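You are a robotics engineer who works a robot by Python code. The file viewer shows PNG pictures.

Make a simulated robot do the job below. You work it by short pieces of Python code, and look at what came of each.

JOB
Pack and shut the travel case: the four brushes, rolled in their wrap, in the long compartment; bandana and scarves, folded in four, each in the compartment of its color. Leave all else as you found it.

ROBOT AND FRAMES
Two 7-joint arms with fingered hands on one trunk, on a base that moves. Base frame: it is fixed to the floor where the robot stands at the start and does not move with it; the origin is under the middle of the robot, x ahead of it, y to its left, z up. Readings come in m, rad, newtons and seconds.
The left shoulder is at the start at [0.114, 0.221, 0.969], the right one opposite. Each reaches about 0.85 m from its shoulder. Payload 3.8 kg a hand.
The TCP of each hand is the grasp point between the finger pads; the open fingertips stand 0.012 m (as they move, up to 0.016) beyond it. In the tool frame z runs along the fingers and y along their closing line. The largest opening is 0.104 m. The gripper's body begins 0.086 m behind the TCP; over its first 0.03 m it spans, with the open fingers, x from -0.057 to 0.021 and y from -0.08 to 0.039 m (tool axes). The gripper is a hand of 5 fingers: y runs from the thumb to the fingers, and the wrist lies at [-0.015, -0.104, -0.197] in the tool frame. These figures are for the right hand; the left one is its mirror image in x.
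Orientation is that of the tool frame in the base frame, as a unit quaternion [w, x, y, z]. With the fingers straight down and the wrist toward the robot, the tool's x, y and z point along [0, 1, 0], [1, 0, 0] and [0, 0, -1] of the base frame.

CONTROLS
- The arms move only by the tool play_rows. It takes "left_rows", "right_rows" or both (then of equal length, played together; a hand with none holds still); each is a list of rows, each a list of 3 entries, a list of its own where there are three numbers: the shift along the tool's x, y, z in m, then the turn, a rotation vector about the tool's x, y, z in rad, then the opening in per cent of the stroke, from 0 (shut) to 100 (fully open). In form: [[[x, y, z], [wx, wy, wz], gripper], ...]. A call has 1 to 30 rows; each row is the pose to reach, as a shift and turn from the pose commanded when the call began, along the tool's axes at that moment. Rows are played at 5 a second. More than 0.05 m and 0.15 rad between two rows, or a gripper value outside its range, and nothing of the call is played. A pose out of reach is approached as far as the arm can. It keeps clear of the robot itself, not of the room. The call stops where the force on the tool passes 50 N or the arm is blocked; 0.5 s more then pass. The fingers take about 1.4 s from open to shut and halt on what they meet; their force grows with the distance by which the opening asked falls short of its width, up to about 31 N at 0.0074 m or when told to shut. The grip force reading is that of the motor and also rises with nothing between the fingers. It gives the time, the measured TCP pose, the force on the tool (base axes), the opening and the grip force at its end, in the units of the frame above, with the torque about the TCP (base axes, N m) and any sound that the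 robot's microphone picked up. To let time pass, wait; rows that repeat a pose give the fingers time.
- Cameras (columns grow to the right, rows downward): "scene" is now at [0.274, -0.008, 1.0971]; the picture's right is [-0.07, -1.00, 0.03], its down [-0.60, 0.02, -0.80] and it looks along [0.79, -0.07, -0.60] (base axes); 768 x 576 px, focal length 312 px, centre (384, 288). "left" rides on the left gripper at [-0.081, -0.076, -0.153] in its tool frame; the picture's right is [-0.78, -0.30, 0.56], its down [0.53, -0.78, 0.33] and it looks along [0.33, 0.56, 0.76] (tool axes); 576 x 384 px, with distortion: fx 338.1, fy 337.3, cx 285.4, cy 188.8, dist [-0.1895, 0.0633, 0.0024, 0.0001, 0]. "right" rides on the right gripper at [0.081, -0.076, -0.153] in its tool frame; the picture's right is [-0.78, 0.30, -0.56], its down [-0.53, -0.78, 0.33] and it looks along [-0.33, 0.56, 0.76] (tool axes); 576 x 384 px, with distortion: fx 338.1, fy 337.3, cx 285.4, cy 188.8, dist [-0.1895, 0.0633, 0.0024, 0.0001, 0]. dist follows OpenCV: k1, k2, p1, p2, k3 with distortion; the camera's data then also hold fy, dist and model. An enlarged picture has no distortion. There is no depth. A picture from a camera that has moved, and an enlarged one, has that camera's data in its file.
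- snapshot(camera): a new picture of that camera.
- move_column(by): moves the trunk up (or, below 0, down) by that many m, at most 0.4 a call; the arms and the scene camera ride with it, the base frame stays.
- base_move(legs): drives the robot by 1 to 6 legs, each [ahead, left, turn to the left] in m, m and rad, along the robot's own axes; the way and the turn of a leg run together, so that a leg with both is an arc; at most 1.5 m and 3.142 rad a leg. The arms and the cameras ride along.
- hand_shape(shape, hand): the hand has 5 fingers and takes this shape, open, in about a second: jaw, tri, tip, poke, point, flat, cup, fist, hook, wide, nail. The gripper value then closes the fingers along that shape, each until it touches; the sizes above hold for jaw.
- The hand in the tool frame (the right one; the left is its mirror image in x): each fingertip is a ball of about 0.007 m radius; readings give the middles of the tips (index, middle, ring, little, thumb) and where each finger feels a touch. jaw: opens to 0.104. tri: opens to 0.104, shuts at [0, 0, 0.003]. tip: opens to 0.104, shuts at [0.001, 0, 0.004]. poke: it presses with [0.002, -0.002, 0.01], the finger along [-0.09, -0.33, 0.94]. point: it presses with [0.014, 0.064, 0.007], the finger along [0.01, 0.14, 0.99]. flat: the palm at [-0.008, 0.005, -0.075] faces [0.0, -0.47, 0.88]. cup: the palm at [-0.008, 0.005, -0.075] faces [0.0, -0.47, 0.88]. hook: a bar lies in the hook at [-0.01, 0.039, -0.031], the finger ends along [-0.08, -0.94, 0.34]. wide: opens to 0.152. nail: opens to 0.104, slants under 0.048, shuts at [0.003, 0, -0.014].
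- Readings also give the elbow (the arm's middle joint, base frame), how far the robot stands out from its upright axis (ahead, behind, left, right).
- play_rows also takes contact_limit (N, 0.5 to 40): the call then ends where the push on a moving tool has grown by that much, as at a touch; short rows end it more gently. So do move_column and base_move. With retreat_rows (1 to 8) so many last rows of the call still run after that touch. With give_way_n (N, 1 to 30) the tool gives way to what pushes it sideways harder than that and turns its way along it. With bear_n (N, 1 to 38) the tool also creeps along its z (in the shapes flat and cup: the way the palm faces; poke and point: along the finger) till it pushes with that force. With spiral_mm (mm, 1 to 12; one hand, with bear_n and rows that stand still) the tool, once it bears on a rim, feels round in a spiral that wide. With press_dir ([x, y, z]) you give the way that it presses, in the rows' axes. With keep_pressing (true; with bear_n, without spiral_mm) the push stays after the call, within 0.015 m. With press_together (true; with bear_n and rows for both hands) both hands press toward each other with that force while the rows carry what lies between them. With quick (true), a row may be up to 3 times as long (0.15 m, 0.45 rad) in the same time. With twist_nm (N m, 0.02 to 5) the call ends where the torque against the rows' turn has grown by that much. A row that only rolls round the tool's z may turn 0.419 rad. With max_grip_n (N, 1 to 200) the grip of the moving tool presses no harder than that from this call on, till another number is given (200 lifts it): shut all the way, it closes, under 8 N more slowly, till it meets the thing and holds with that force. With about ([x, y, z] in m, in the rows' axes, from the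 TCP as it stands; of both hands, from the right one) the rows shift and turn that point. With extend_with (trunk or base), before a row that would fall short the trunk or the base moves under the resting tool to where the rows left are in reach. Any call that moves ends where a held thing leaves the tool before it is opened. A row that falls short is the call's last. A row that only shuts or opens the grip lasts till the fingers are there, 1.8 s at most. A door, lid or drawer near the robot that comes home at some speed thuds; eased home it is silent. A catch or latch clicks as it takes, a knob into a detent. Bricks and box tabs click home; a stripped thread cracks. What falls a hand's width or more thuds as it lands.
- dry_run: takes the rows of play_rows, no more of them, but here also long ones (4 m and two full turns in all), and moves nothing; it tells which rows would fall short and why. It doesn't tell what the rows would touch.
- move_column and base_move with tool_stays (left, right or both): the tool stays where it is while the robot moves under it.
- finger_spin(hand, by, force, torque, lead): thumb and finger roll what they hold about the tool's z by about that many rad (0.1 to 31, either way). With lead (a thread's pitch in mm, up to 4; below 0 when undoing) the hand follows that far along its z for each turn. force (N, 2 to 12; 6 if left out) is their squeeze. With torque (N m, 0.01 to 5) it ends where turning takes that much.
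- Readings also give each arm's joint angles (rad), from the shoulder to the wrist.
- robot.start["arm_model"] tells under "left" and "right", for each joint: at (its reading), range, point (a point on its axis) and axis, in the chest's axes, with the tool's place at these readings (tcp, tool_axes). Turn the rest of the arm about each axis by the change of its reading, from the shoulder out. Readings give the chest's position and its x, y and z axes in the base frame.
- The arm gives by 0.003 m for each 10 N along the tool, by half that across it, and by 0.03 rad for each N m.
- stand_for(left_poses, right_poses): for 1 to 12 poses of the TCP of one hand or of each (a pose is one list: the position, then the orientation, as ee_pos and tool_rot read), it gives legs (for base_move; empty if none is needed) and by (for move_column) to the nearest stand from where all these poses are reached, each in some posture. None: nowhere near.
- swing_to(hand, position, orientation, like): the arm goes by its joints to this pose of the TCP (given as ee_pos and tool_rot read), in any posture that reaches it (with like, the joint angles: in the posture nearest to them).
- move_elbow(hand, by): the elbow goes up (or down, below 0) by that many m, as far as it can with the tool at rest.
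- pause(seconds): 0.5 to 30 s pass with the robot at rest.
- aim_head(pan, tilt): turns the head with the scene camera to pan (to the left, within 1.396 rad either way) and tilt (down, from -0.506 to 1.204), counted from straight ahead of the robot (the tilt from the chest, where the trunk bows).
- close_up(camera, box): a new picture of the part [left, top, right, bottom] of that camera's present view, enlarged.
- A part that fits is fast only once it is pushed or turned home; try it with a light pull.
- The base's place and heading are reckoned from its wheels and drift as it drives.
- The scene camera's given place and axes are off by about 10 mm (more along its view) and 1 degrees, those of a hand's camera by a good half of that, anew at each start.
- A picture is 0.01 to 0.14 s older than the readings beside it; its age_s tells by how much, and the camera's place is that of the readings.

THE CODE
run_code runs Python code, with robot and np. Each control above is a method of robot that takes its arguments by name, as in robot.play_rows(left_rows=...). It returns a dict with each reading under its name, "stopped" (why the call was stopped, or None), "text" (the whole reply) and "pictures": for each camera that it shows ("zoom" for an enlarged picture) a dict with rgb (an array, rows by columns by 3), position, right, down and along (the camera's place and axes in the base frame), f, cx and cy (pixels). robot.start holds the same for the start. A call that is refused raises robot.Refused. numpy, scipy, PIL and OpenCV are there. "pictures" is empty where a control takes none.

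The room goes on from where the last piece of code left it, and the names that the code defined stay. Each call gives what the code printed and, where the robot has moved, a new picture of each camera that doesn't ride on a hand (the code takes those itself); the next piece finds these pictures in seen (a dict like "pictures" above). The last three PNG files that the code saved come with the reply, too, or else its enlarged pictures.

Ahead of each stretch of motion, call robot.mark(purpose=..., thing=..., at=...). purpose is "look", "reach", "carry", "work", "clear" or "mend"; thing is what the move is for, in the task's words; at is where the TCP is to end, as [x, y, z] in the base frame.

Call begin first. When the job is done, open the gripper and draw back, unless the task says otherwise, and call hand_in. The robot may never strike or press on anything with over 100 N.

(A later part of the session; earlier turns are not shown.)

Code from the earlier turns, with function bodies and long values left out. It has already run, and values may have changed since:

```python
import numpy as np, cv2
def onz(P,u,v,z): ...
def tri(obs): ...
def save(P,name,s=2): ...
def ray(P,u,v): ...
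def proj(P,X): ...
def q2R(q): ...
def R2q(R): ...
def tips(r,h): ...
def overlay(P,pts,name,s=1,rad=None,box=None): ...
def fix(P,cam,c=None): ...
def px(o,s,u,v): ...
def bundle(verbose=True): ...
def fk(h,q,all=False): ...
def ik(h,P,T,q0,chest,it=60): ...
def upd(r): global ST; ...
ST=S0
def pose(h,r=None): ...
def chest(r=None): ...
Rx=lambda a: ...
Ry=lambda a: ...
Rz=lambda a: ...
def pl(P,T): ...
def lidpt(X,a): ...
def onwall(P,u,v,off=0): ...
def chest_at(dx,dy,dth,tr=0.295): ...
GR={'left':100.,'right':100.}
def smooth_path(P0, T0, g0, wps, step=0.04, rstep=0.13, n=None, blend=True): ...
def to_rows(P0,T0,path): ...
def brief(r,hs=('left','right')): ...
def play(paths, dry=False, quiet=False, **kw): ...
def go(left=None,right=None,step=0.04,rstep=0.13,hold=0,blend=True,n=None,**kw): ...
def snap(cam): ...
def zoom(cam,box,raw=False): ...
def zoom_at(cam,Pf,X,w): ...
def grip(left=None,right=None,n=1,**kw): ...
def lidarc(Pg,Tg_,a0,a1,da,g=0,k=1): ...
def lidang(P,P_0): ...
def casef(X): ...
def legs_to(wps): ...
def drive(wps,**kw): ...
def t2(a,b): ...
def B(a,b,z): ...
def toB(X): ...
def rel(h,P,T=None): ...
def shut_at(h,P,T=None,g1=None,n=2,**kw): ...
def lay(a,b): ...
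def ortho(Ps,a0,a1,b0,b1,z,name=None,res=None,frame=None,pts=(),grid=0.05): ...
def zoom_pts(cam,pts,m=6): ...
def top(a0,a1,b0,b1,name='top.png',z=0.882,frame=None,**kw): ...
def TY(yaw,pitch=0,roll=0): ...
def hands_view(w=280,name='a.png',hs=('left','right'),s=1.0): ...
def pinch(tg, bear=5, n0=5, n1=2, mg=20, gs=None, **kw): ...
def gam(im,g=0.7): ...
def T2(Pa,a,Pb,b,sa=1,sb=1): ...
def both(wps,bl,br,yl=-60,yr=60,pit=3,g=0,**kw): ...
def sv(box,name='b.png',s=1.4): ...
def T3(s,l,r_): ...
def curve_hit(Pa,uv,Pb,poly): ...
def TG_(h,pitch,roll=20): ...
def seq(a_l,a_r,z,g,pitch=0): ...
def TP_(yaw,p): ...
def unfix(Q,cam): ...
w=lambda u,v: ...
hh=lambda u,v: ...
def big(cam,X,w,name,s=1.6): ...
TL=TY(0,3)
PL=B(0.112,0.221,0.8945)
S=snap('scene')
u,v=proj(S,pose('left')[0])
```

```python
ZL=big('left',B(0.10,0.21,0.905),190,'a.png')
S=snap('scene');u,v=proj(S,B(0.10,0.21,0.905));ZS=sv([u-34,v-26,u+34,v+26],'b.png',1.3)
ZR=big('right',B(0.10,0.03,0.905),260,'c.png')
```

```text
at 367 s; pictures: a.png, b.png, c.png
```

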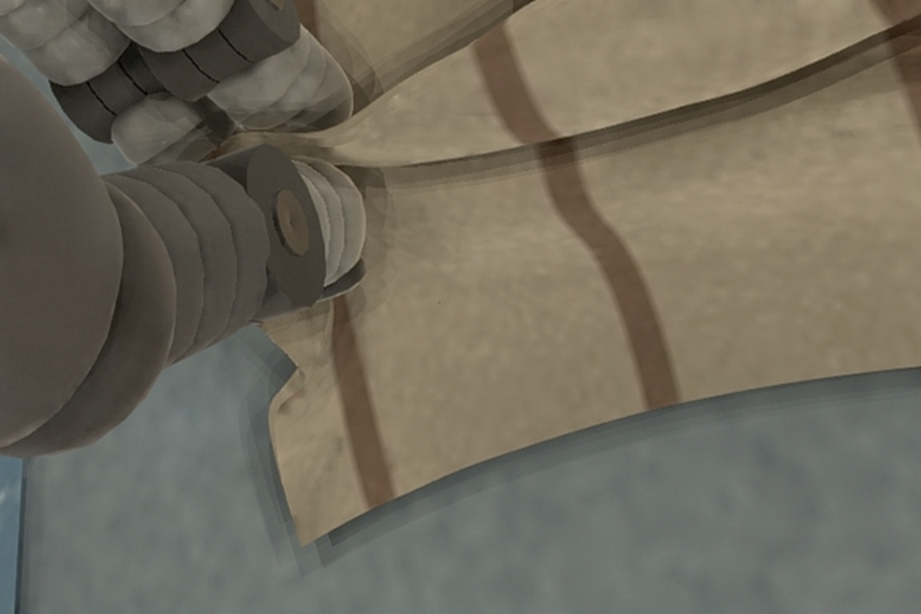

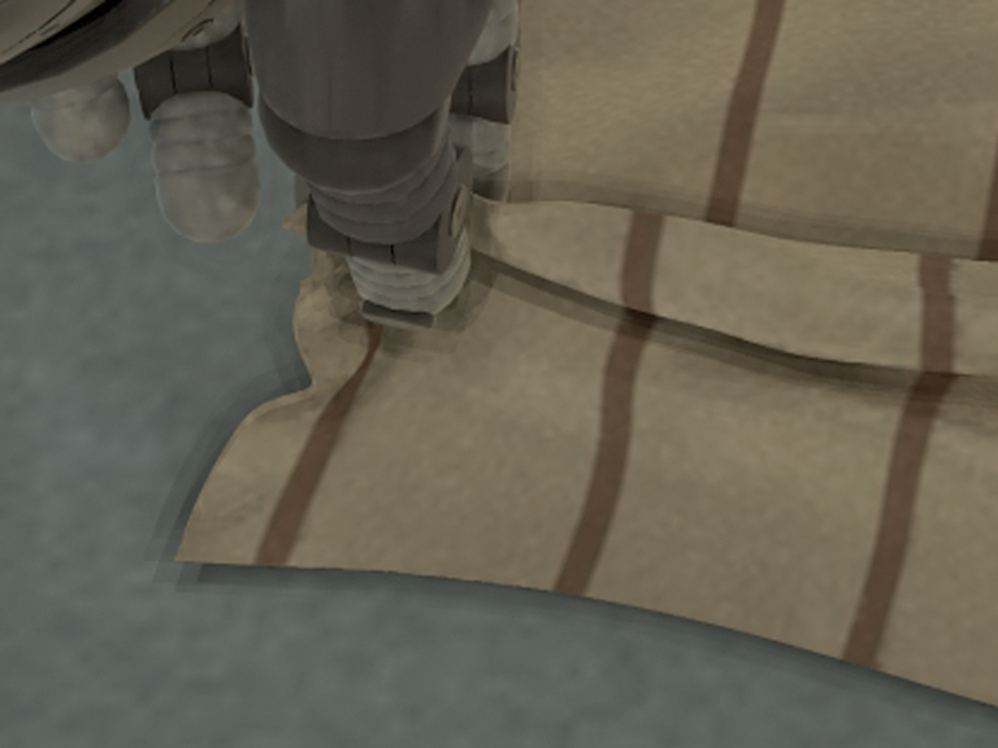

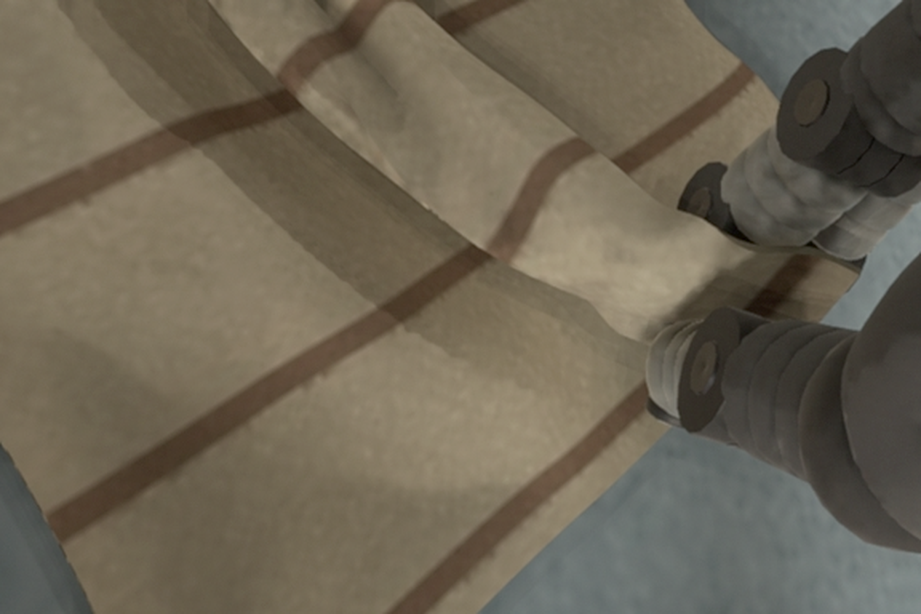

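```python
robot.mark(purpose='mend',thing='wrap',at=B(0.098,0.221,0.893).tolist())
TL=TY(0,5)
r=go(left=[(B(0.112,0.221,0.8935),TL,0)],step=0.011)
print(toB(pose('left')[0]))
r=play({'left':[(B(0.112-0.00045*g,0.221,0.8932),TL,g) for g in (4,10,17,24,31,32)]})
print([toB(t).round(4) for t in tips(ST,'left')])
ZL=big('left',B(0.10,0.21,0.895),190,'a.png')
S=snap('scene');u,v=proj(S,B(0.10,0.21,0.895));ZS=sv([u-34,v-26,u+34,v+26],'b.png',1.3)
```

```text
t 368.8 stopped: None 
  left [0.7355, 0.8969, 0.8952] F [0.3, 0.3, 3.3] w 0.0 gf 15.0 q [0.7, 0.702, -0.941, 2.004, 0.307, -1.36, 1.016] el [0.3982, 1.1439, 1.0359] []
  NOTE: left joints allow a turn about the tool's z of: [3.84, -0.873]
[0.1122 0.2219 0.8952]
t 371.5 stopped: None 
  left [0.7211, 0.8944, 0.8954] F [3.0, -0.4, 5.2] w 0.0312 gf 0.1 q [0.675, 0.721, -0.948, 2.051, 0.286, -1.374, 1.028] el [0.3885, 1.1485, 1.0388] []
  NOTE: left joints allow a turn about the tool's z of: [3.84, -1.222]
[array([0.121 , 0.2144, 0.894 ]), array([0.1207, 0.231 , 0.8936]), array([0.1214, 0.2486, 0.8966]), array([0.1224, 0.2629, 0.9105]), array([0.0764, 0.22  , 0.8917])]
at 374 s; pictures: scene, a.png, b.png
```

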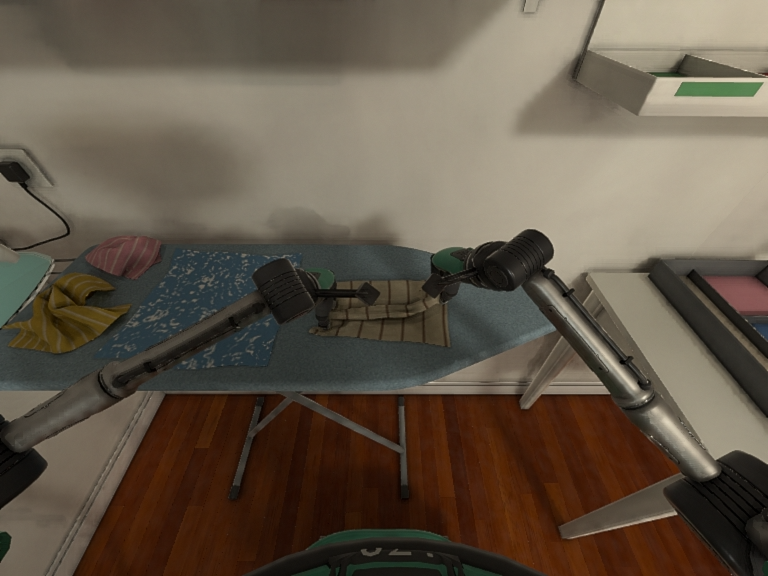

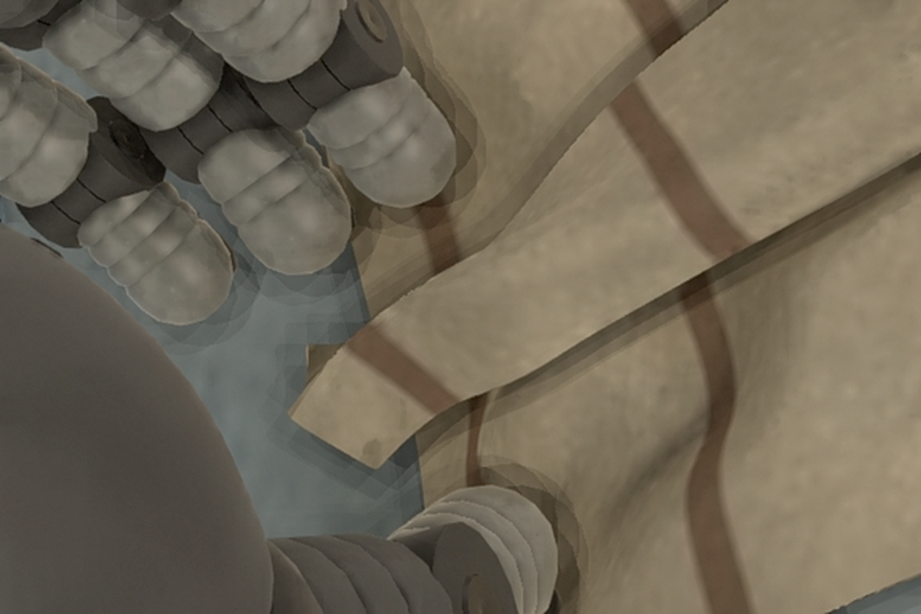

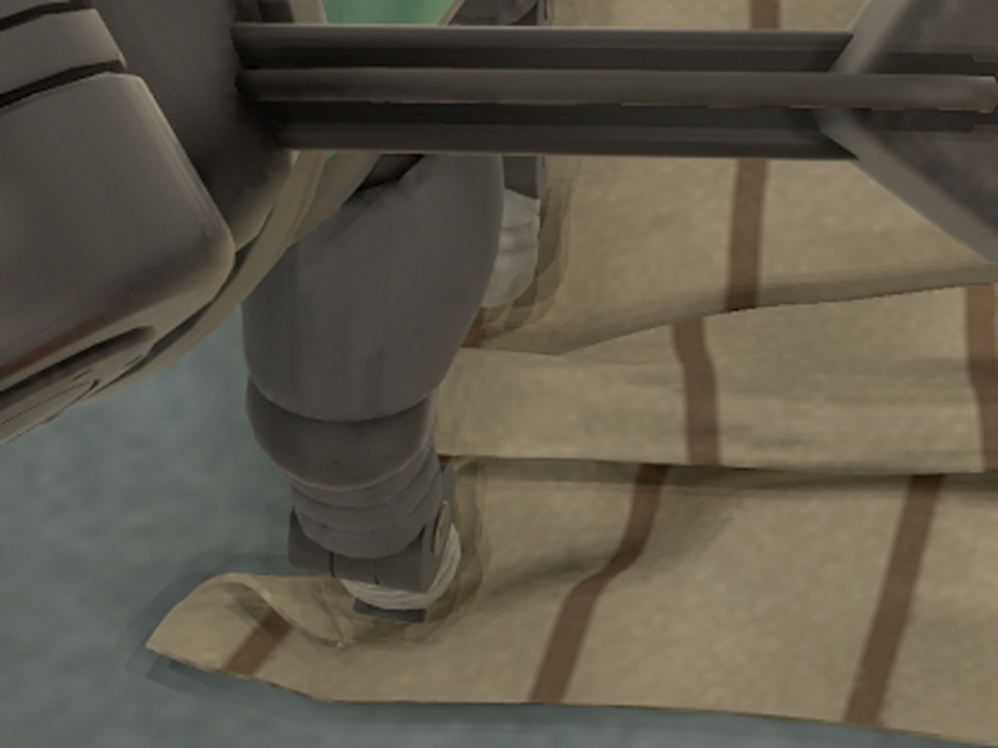

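```python
print(T2(ZL,(620,98),ZS,(688,321),1.6,1.3))
print(T2(ZL,(735,255),ZS,(703,463),1.6,1.3))
print(T2(ZL,(495,240),ZS,(560,353),1.6,1.3))
for uv in [(360,330),(450,410),(288,414),(378,468)]:
    print([toB(onz(ZL,uv[0]/1.6,uv[1]/1.6,z)).round(4) for z in(0.888,0.895)])
print(toB(pose('left')[0]))
```

```text
(array([0.1213, 0.1885, 0.8802]), [array([0.6, 0.2]), array([-0.3, -0.5])])
(array([0.0954, 0.1836, 0.8806]), [array([-2.7, -0.3]), array([2.1, 1.7])])
(array([0.1028, 0.2028, 0.896 ]), [array([3.2, 1.8]), array([-1.6, -3.3])])
[array([0.1078, 0.2284, 0.888 ]), array([0.1034, 0.224 , 0.895 ])]
[array([0.0923, 0.2193, 0.888 ]), array([0.0886, 0.2154, 0.895 ])]
[array([0.103 , 0.2416, 0.888 ]), array([0.0987, 0.2366, 0.895 ])]
[array([0.0905, 0.2307, 0.888 ]), array([0.0869, 0.2262, 0.895 ])]
[0.0976 0.2206 0.8954]
at 374 s; pictures: none, as the robot has not moved
```

```python
robot.mark(purpose='mend',thing='wrap',at=B(0.084,0.222,0.895).tolist())
TL=TY(0,3)
r=play({'left':[(B(0.0835+0.00045*g,0.2215,0.8945),TL,g) for g in (26,19,12,5,0,0,0,0)]},max_grip_n=15)
ZL=big('left',B(0.09,0.21,0.895),190,'c.png')
r=go(left=[(B(0.105,0.220,0.925),TY(0,4),0)],step=0.01,max_grip_n=15)
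ZL=big('left',B(0.10,0.21,0.905),220,'a.png')
Z=top(-0.05,0.37,-0.08,0.32)
```

```text
t 376.4 stopped: None 
  left [0.7069, 0.8931, 0.8915] F [0.4, -0.7, 1.7] w 0.01 gf 14.9 q [0.661, 0.735, -0.934, 2.08, 0.332, -1.4, 1.03] el [0.3867, 1.1529, 1.0376] []
  NOTE: left joints allow a turn about the tool's z of: [3.84, -0.873]
t 379.5 stopped: None 
  left [0.7289, 0.8935, 0.9246] F [-0.1, -0.9, 0.4] w 0.0064 gf 14.6 q [0.745, 0.705, -0.918, 2.054, 0.375, -1.447, 1.0] el [0.4002, 1.1465, 1.0445] []
  NOTE: left joints allow a turn about the tool's z of: [3.84, -0.873]
at 382 s; pictures: scene, c.png, a.png, top.png
```

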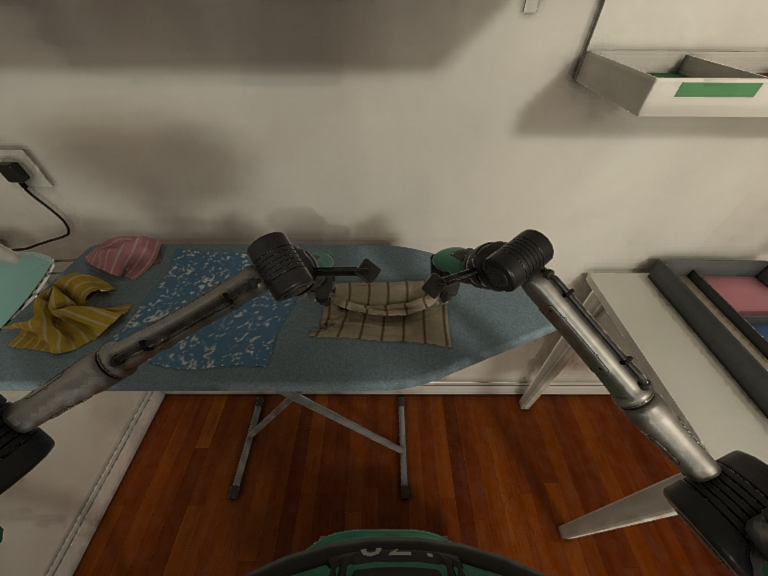

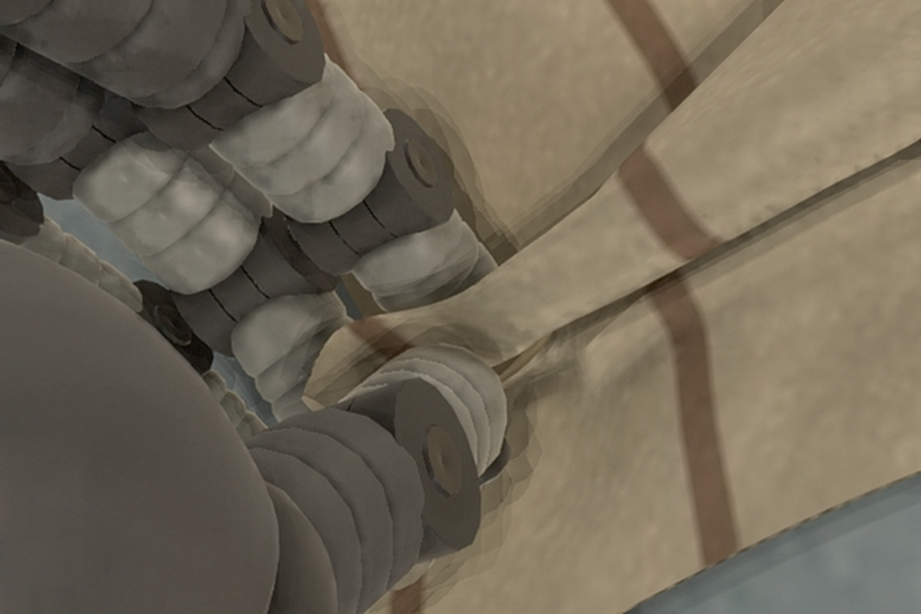

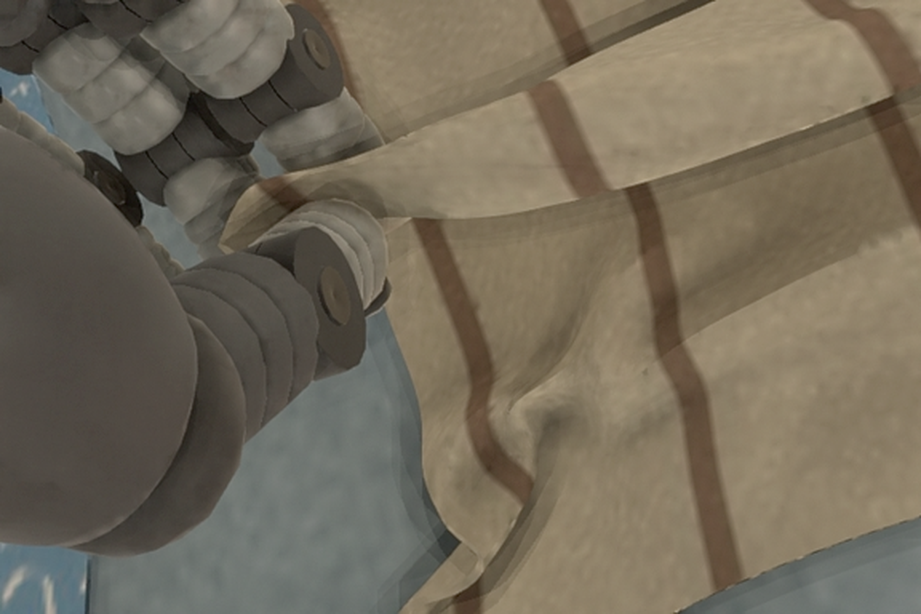

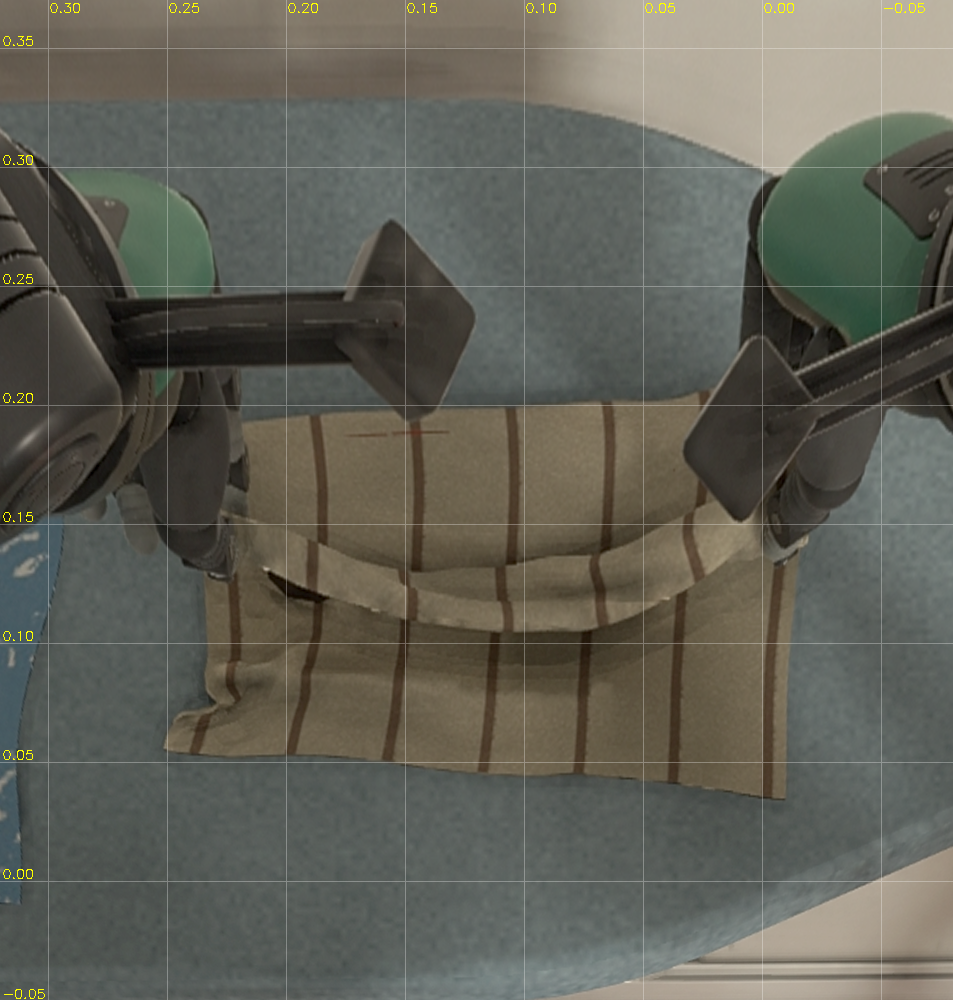

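```python
robot.mark(purpose='mend',thing='wrap',at=B(0.23,0.226,0.972).tolist())
arc=[(0.135,0.962),(0.18,0.985),(0.232,0.972)]
L=[(B(a,0.222+0.002*(i+1),z),TY(0,4+i),0) for i,(a,z) in enumerate(arc)]
R=[(B(a,0.002-0.001*(i+1),z),TY(22,6),0) for i,(a,z) in enumerate(arc)]
r=go(left=L,right=R,step=0.02)
H=hands_view(w=380,name='a.png')
Z=top(-0.05,0.37,-0.08,0.32)
```

```text
t 385.2 stopped: None 
  left [0.853, 0.9147, 0.9721] F [0.9, -0.7, -1.3] w 0.0064 gf 14.8 q [0.995, 0.518, -0.88, 1.602, 0.475, -1.325, 0.777] el [0.469, 1.1058, 1.0773] []
  right [0.8734, 0.6858, 0.9723] F [-0.4, 0.5, 0.2] w 0.0 gf 14.8 q [0.815, 0.34, -0.529, 1.562, 0.508, -1.321, 0.152] el [0.5128, 0.4553, 1.0314] []
  NOTE: left joints allow a turn about the tool's z of: [1.92, -1.92] | right joints allow a turn about the tool's z of: [2.094, -1.571]
at 385 s; pictures: scene, a.png, top.png
```

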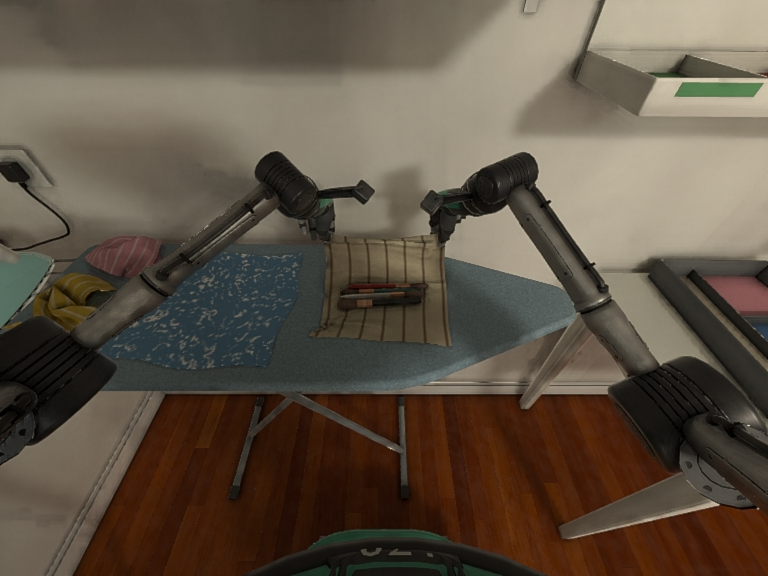

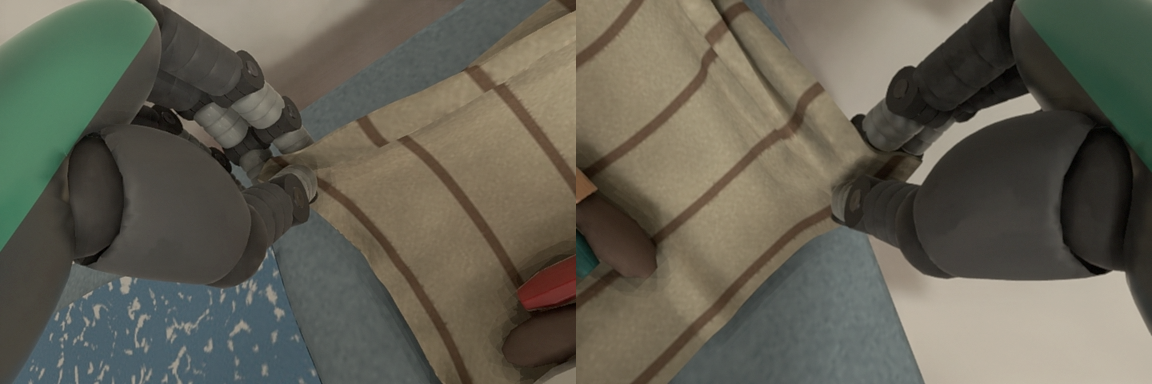

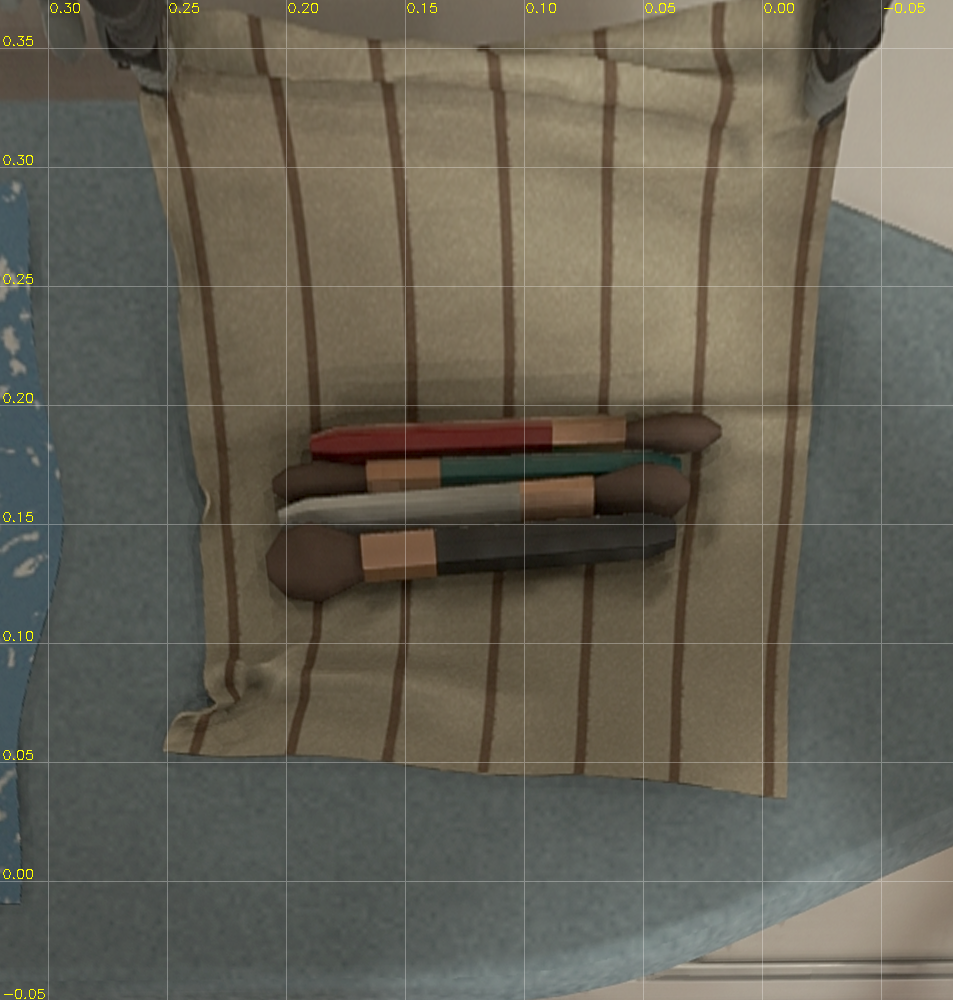

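```python
ZL=big('left',B(0.23,0.19,0.965),220,'a.png')
S=snap('scene');u,v=proj(S,B(0.23,0.11,0.95));ZS=sv([u-75,v-45,u+75,v+67],'b.png',1.5)
ZR=big('right',B(0.23,0.03,0.965),220,'c.png')
```

```text
at 385 s; pictures: a.png, b.png, c.png
```

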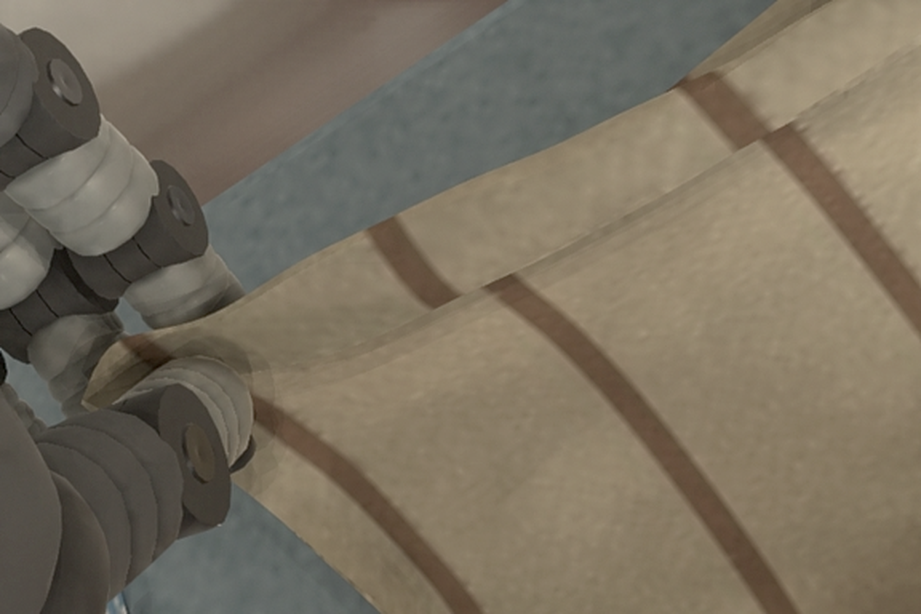

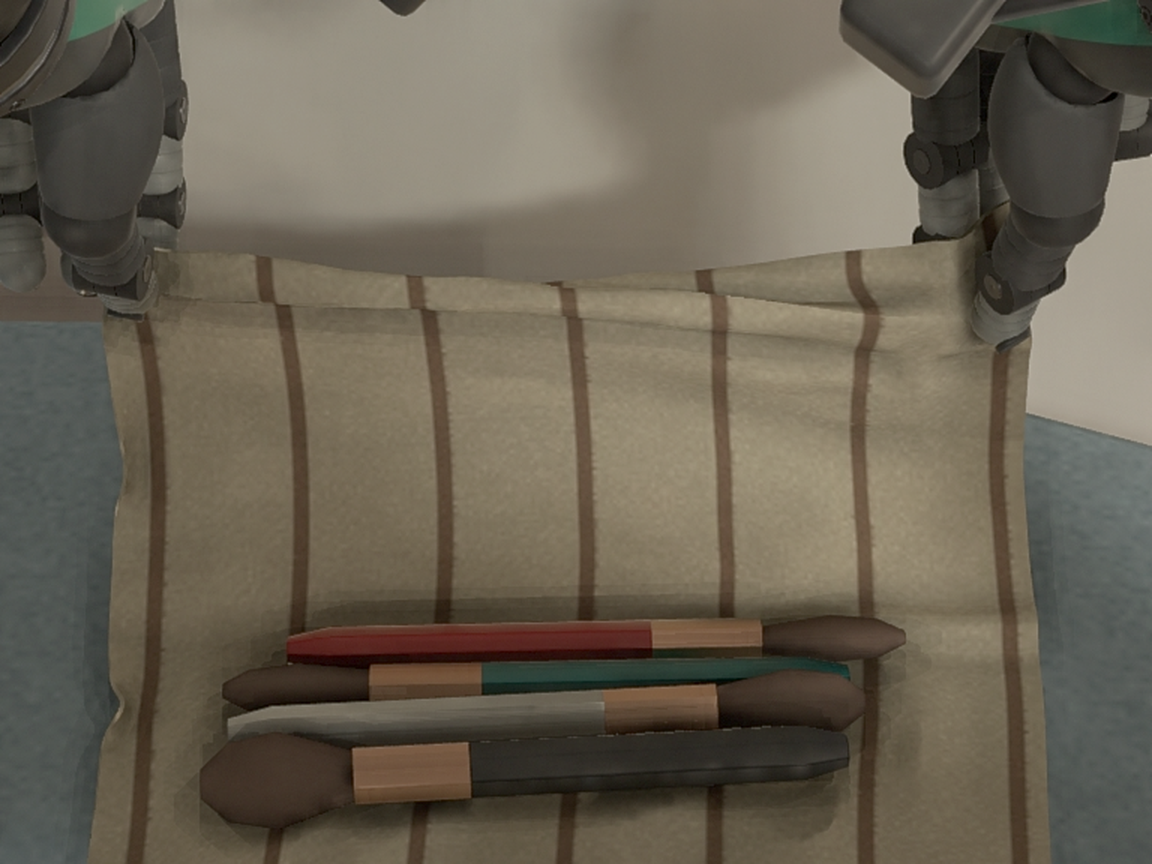

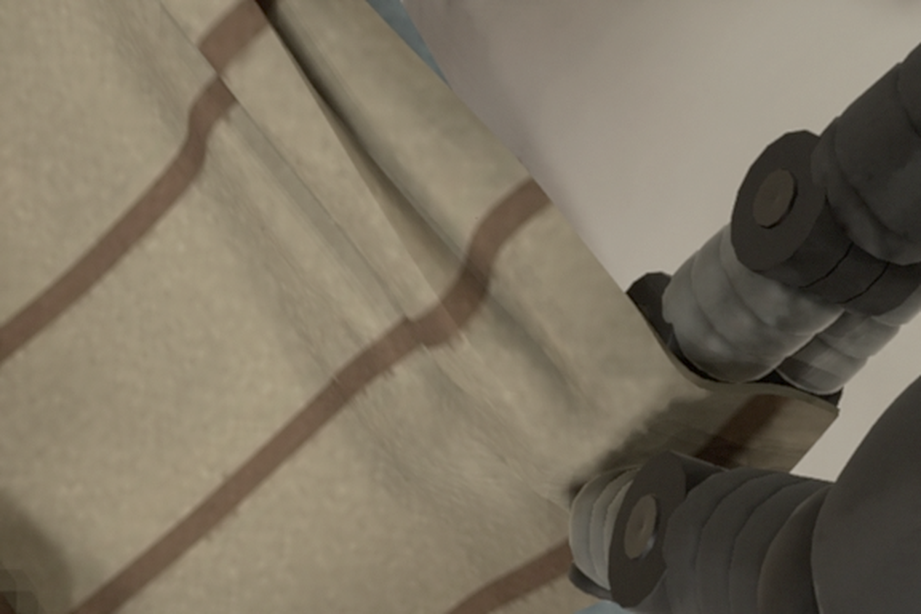

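```python
robot.mark(purpose='mend',thing='wrap',at=B(0.283,0.226,0.897).tolist())
TL=TY(0,10);TR=TY(22,10)
PL=B(0.283,0.226,0.897);PR=B(0.283,0.0,0.897)
r=go(left=[(B(0.265,0.227,0.94),TY(0,8),0),(PL,TL,0)],right=[(B(0.265,-0.001,0.94),TY(22,8),0),(PR,TR,0)],step=0.018)
robot.mark(purpose='clear',thing='wrap',at=B(0.283,0.226,0.95).tolist())
up=lambda P,d:P+np.array([0,0,d])
r=play({h:[(P,T,6),(up(P,.001),T,14),(up(P,.002),T,22),(up(P,.008),T,24),(up(P,.022),T,24),(up(P,.04),T,26),(up(P,.055),T,30)] for h,P,T in(('left',PL,TL),('right',PR,TR))})
H=hands_view(w=380,name='a.png')
Z=top(-0.05,0.37,-0.08,0.32)
```

```text
t 387.2 stopped: None 
  left [0.9063, 0.9174, 0.8974] F [-0.6, 0.4, -0.2] w 0.0064 gf 15.2 q [0.962, 0.393, -0.925, 1.283, 0.339, -1.03, 0.768] el [0.4785, 1.0691, 1.0569] []
  right [0.9244, 0.6918, 0.8966] F [-0.6, 0.9, -0.3] w 0.0 gf 14.7 q [0.813, 0.267, -0.56, 1.253, 0.471, -0.993, 0.044] el [0.5181, 0.476, 1.027] []
  NOTE: left joints allow a turn about the tool's z of: [1.396, -1.222] | right joints allow a turn about the tool's z of: [1.745, -1.047]
t 390.1 stopped: None 
  left [0.9045, 0.9141, 0.9521] F [0.4, 0.8, -0.1] w 0.0318 gf 0.0 q [1.03, 0.419, -0.909, 1.368, 0.401, -1.147, 0.75] el [0.487, 1.0825, 1.0777] []
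  right [0.9268, 0.6916, 0.9514] F [0.8, -0.5, -0.1] w 0.0286 gf 0.0 q [0.876, 0.276, -0.539, 1.319, 0.492, -1.115, 0.056] el [0.5263, 0.4784, 1.0431] []
  NOTE: left joints allow a turn about the tool's z of: [1.396, -1.396] | right joints allow a turn about the tool's z of: [1.745, -1.047]
at 390 s; pictures: scene, a.png, top.png
```

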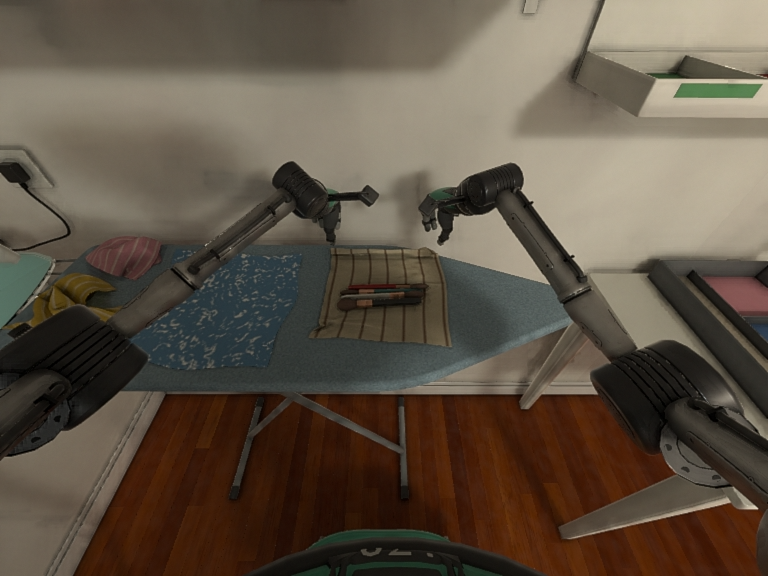

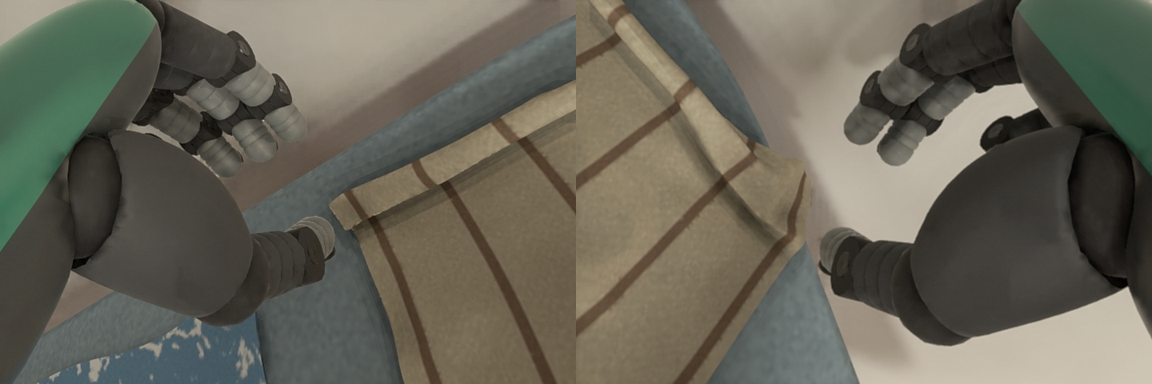

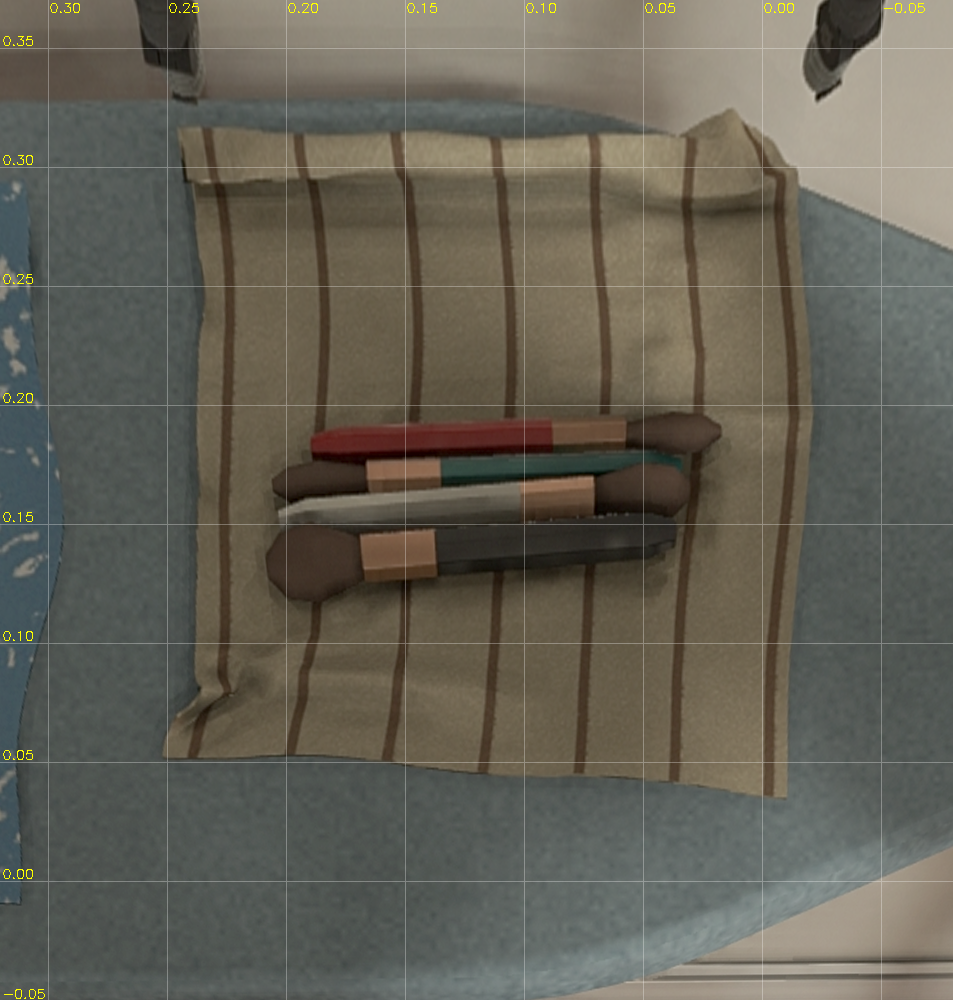

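```python
def sweep(hs,bear=2.5,n0=3,n1=3,mg=15,dg=8,**kw):
    # hs: {hand: k}; k=+1 fingers stay (thumb sweeps), -1 thumb stays, 0 both move
    N=max(int(np.ceil(GR[h]/dg)) for h in hs);a={}
    for h,k in hs.items():
        g0=GR[h];rows=[[[0,0,0],[0,0,0],g0]]*n0
        for i in range(1,N+1):
            g=g0*(1-i/N);rows.append([[0,float(k*(g0-g)*0.00105/2),0],[0,0,0],float(g)])
        a[h+'_rows']=rows+[rows[-1]]*n1
    if bear: kw['bear_n']=bear
    r=upd(robot.play_rows(**a,max_grip_n=mg,**kw))
    for h in hs: GR[h]=0.
    brief(r,list(hs));return r
TL=TY(-88,3);TR=TY(88,3)
PL=B(0.064,0.212,0.8965);PR=B(0.051,0.030,0.8965)
L=[(B(0.10,0.215,0.965),TY(-70,3),46),(up(PL,0.03),TL,46),(PL,TL,46)];R=[(B(0.09,0.025,0.965),TY(72,3),46),(up(PR,0.03),TR,46),(PR,TR,46)]
r=go(left=L,right=R,dry=True)
r=go(left=L+[(B(0.064,0.188,0.895),TL,0)],right=R+[(B(0.051,0.054,0.895),TR,0)],dry=True)
```

```text
every row is in reach
left fingertips at the last pose, as now bent (base frame): [[0.686, 0.861, 0.893], [0.702, 0.863, 0.894], [0.719, 0.864, 0.898], [0.734, 0.864, 0.912], [0.686, 0.908, 0.894]]
right fingertips at the last pose, as now bent (base frame): [[0.681, 0.72, 0.893], [0.698, 0.722, 0.893], [0.712, 0.693, 0.953], [0.724, 0.693, 0.961], [0.691, 0.675, 0.894]]
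every row is in reach
left fingertips at the last pose, as now bent (base frame): [[0.688, 0.837, 0.892], [0.705, 0.839, 0.893], [0.721, 0.841, 0.897], [0.736, 0.84, 0.91], [0.688, 0.884, 0.893]]
right fingertips at the last pose, as now bent (base frame): [[0.679, 0.744, 0.891], [0.696, 0.746, 0.892], [0.71, 0.717, 0.952], [0.722, 0.716, 0.959], [0.689, 0.699, 0.892]]
at 390 s; pictures: scene
```

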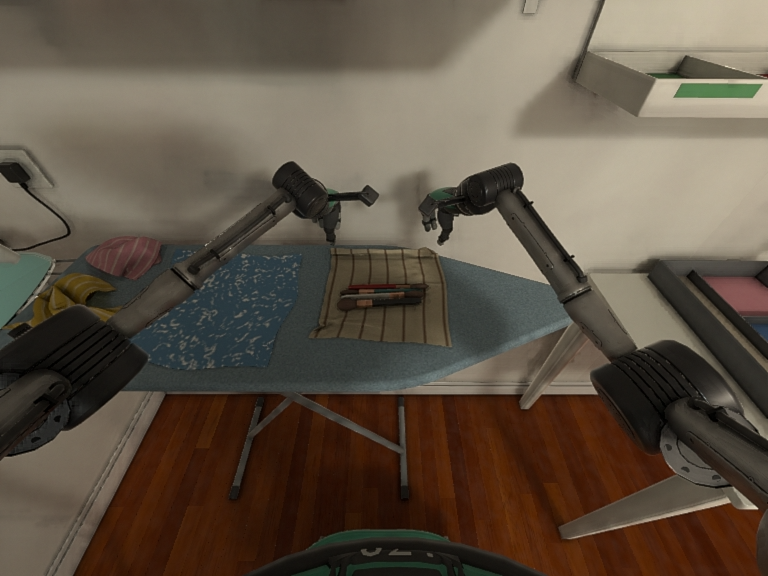

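```python
robot.mark(purpose='reach',thing='wrap',at=PL.tolist())
r=go(left=L,right=R,step=0.035)
print([toB(t).round(4) for t in tips(ST,'left')],[toB(t).round(4) for t in tips(ST,'right')])
H=hands_view(w=300,name='a.png')
Z=top(-0.05,0.37,-0.08,0.32)
```

```text
t 393.4 stopped: None 
  left [0.6871, 0.8846, 0.8973] F [0.8, -0.9, 1.1] w 0.0471 gf 0.1 q [0.843, 0.808, -0.923, 1.758, 1.518, -1.192, -0.876] el [0.4049, 1.1714, 1.0776] []
  right [0.6889, 0.6994, 0.8966] F [0.4, -0.2, 0.2] w 0.046 gf 0.0 q [0.574, 0.571, -0.592, 1.829, 1.218, -1.422, -0.833] el [0.4565, 0.3885, 1.0086] []
  NOTE: left joints allow a turn about the tool's z of: [2.443, -2.269] | right joints allow a turn about the tool's z of: [2.618, -2.618]
[array([0.0574, 0.1823, 0.8936]), array([0.075 , 0.1846, 0.8943]), array([0.0923, 0.1837, 0.8984]), array([0.1069, 0.1818, 0.9113]), array([0.0634, 0.2445, 0.8942])] [array([0.0402, 0.0604, 0.8918]), array([0.0583, 0.0596, 0.8936]), array([0.0703, 0.0209, 0.952 ]), array([0.082 , 0.0204, 0.9609]), array([ 0.0488, -0.0027,  0.8937])]
at 393 s; pictures: scene, a.png, top.png
```

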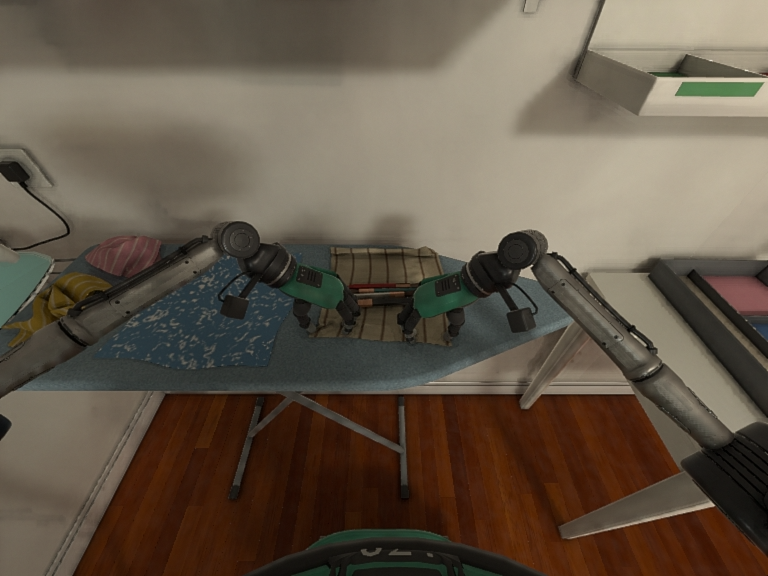

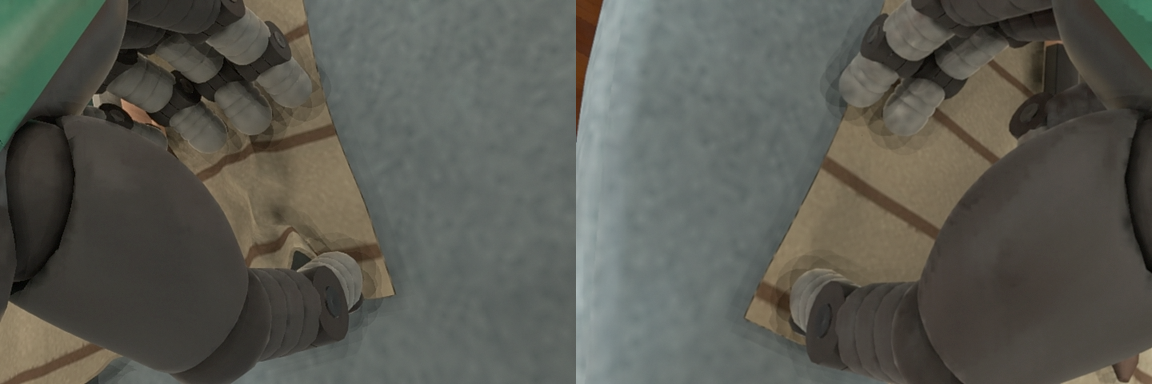

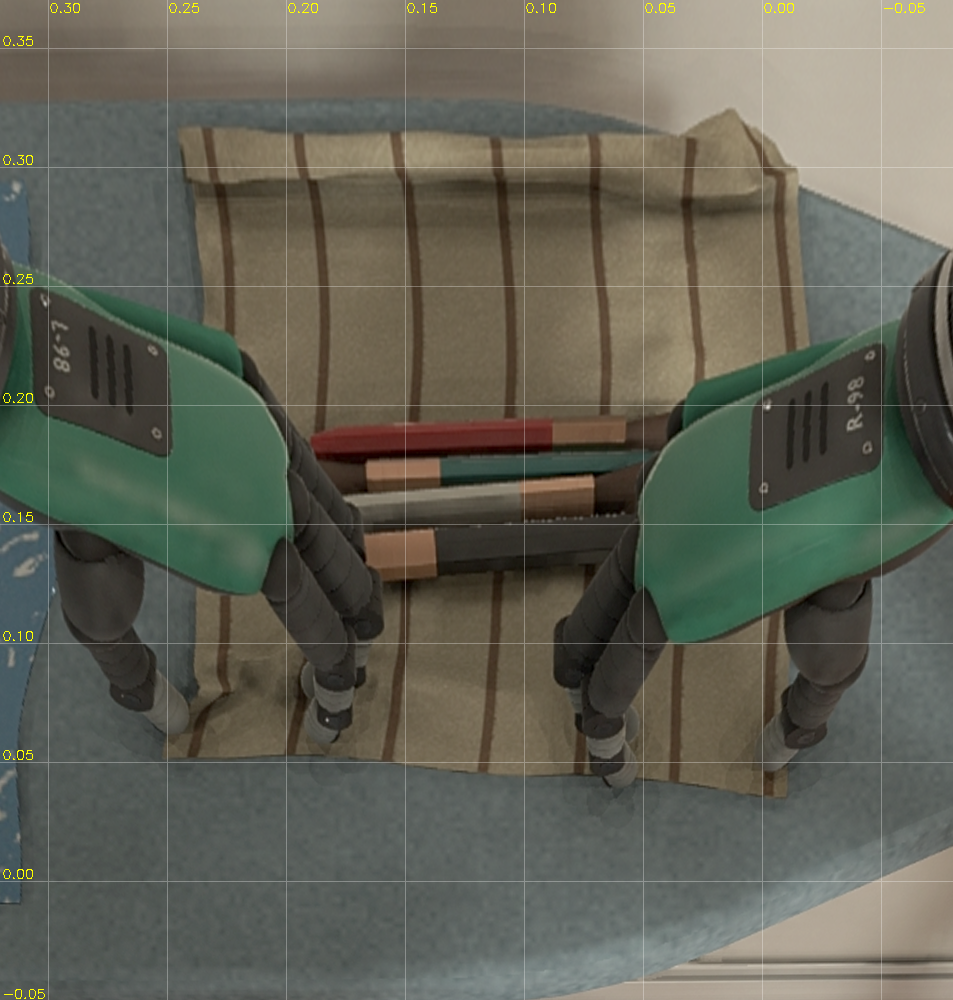

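```python
robot.mark(purpose='reach',thing='wrap',at=B(0.064,0.19,0.893).tolist())
r=sweep({'left':0.85,'right':0.85},bear=2.5)
print(toB(pose('left')[0]),toB(pose('right')[0]))
H=hands_view(w=220,name='a.png')
Z=top(-0.05,0.37,-0.08,0.32)
```

```text
t 396.4 stopped: None 
  left [0.69, 0.8654, 0.894] F [-0.3, 0.1, 2.5] w 0.0 gf 13.5 q [0.852, 0.757, -0.944, 1.745, 1.475, -1.183, -0.838] el [0.4156, 1.1573, 1.0738] []
  right [0.6888, 0.7209, 0.8928] F [1.6, -1.5, 3.5] w 0.0 gf 14.8 q [0.592, 0.525, -0.628, 1.813, 1.18, -1.41, -0.805] el [0.4632, 0.4028, 1.005] []
  NOTE: left joints allow a turn about the tool's z of: [2.443, -2.269] | right joints allow a turn about the tool's z of: [2.618, -2.618]
[0.0641 0.1945 0.894 ] [0.0503 0.0506 0.8928]
at 397 s; pictures: scene, a.png, top.png
```

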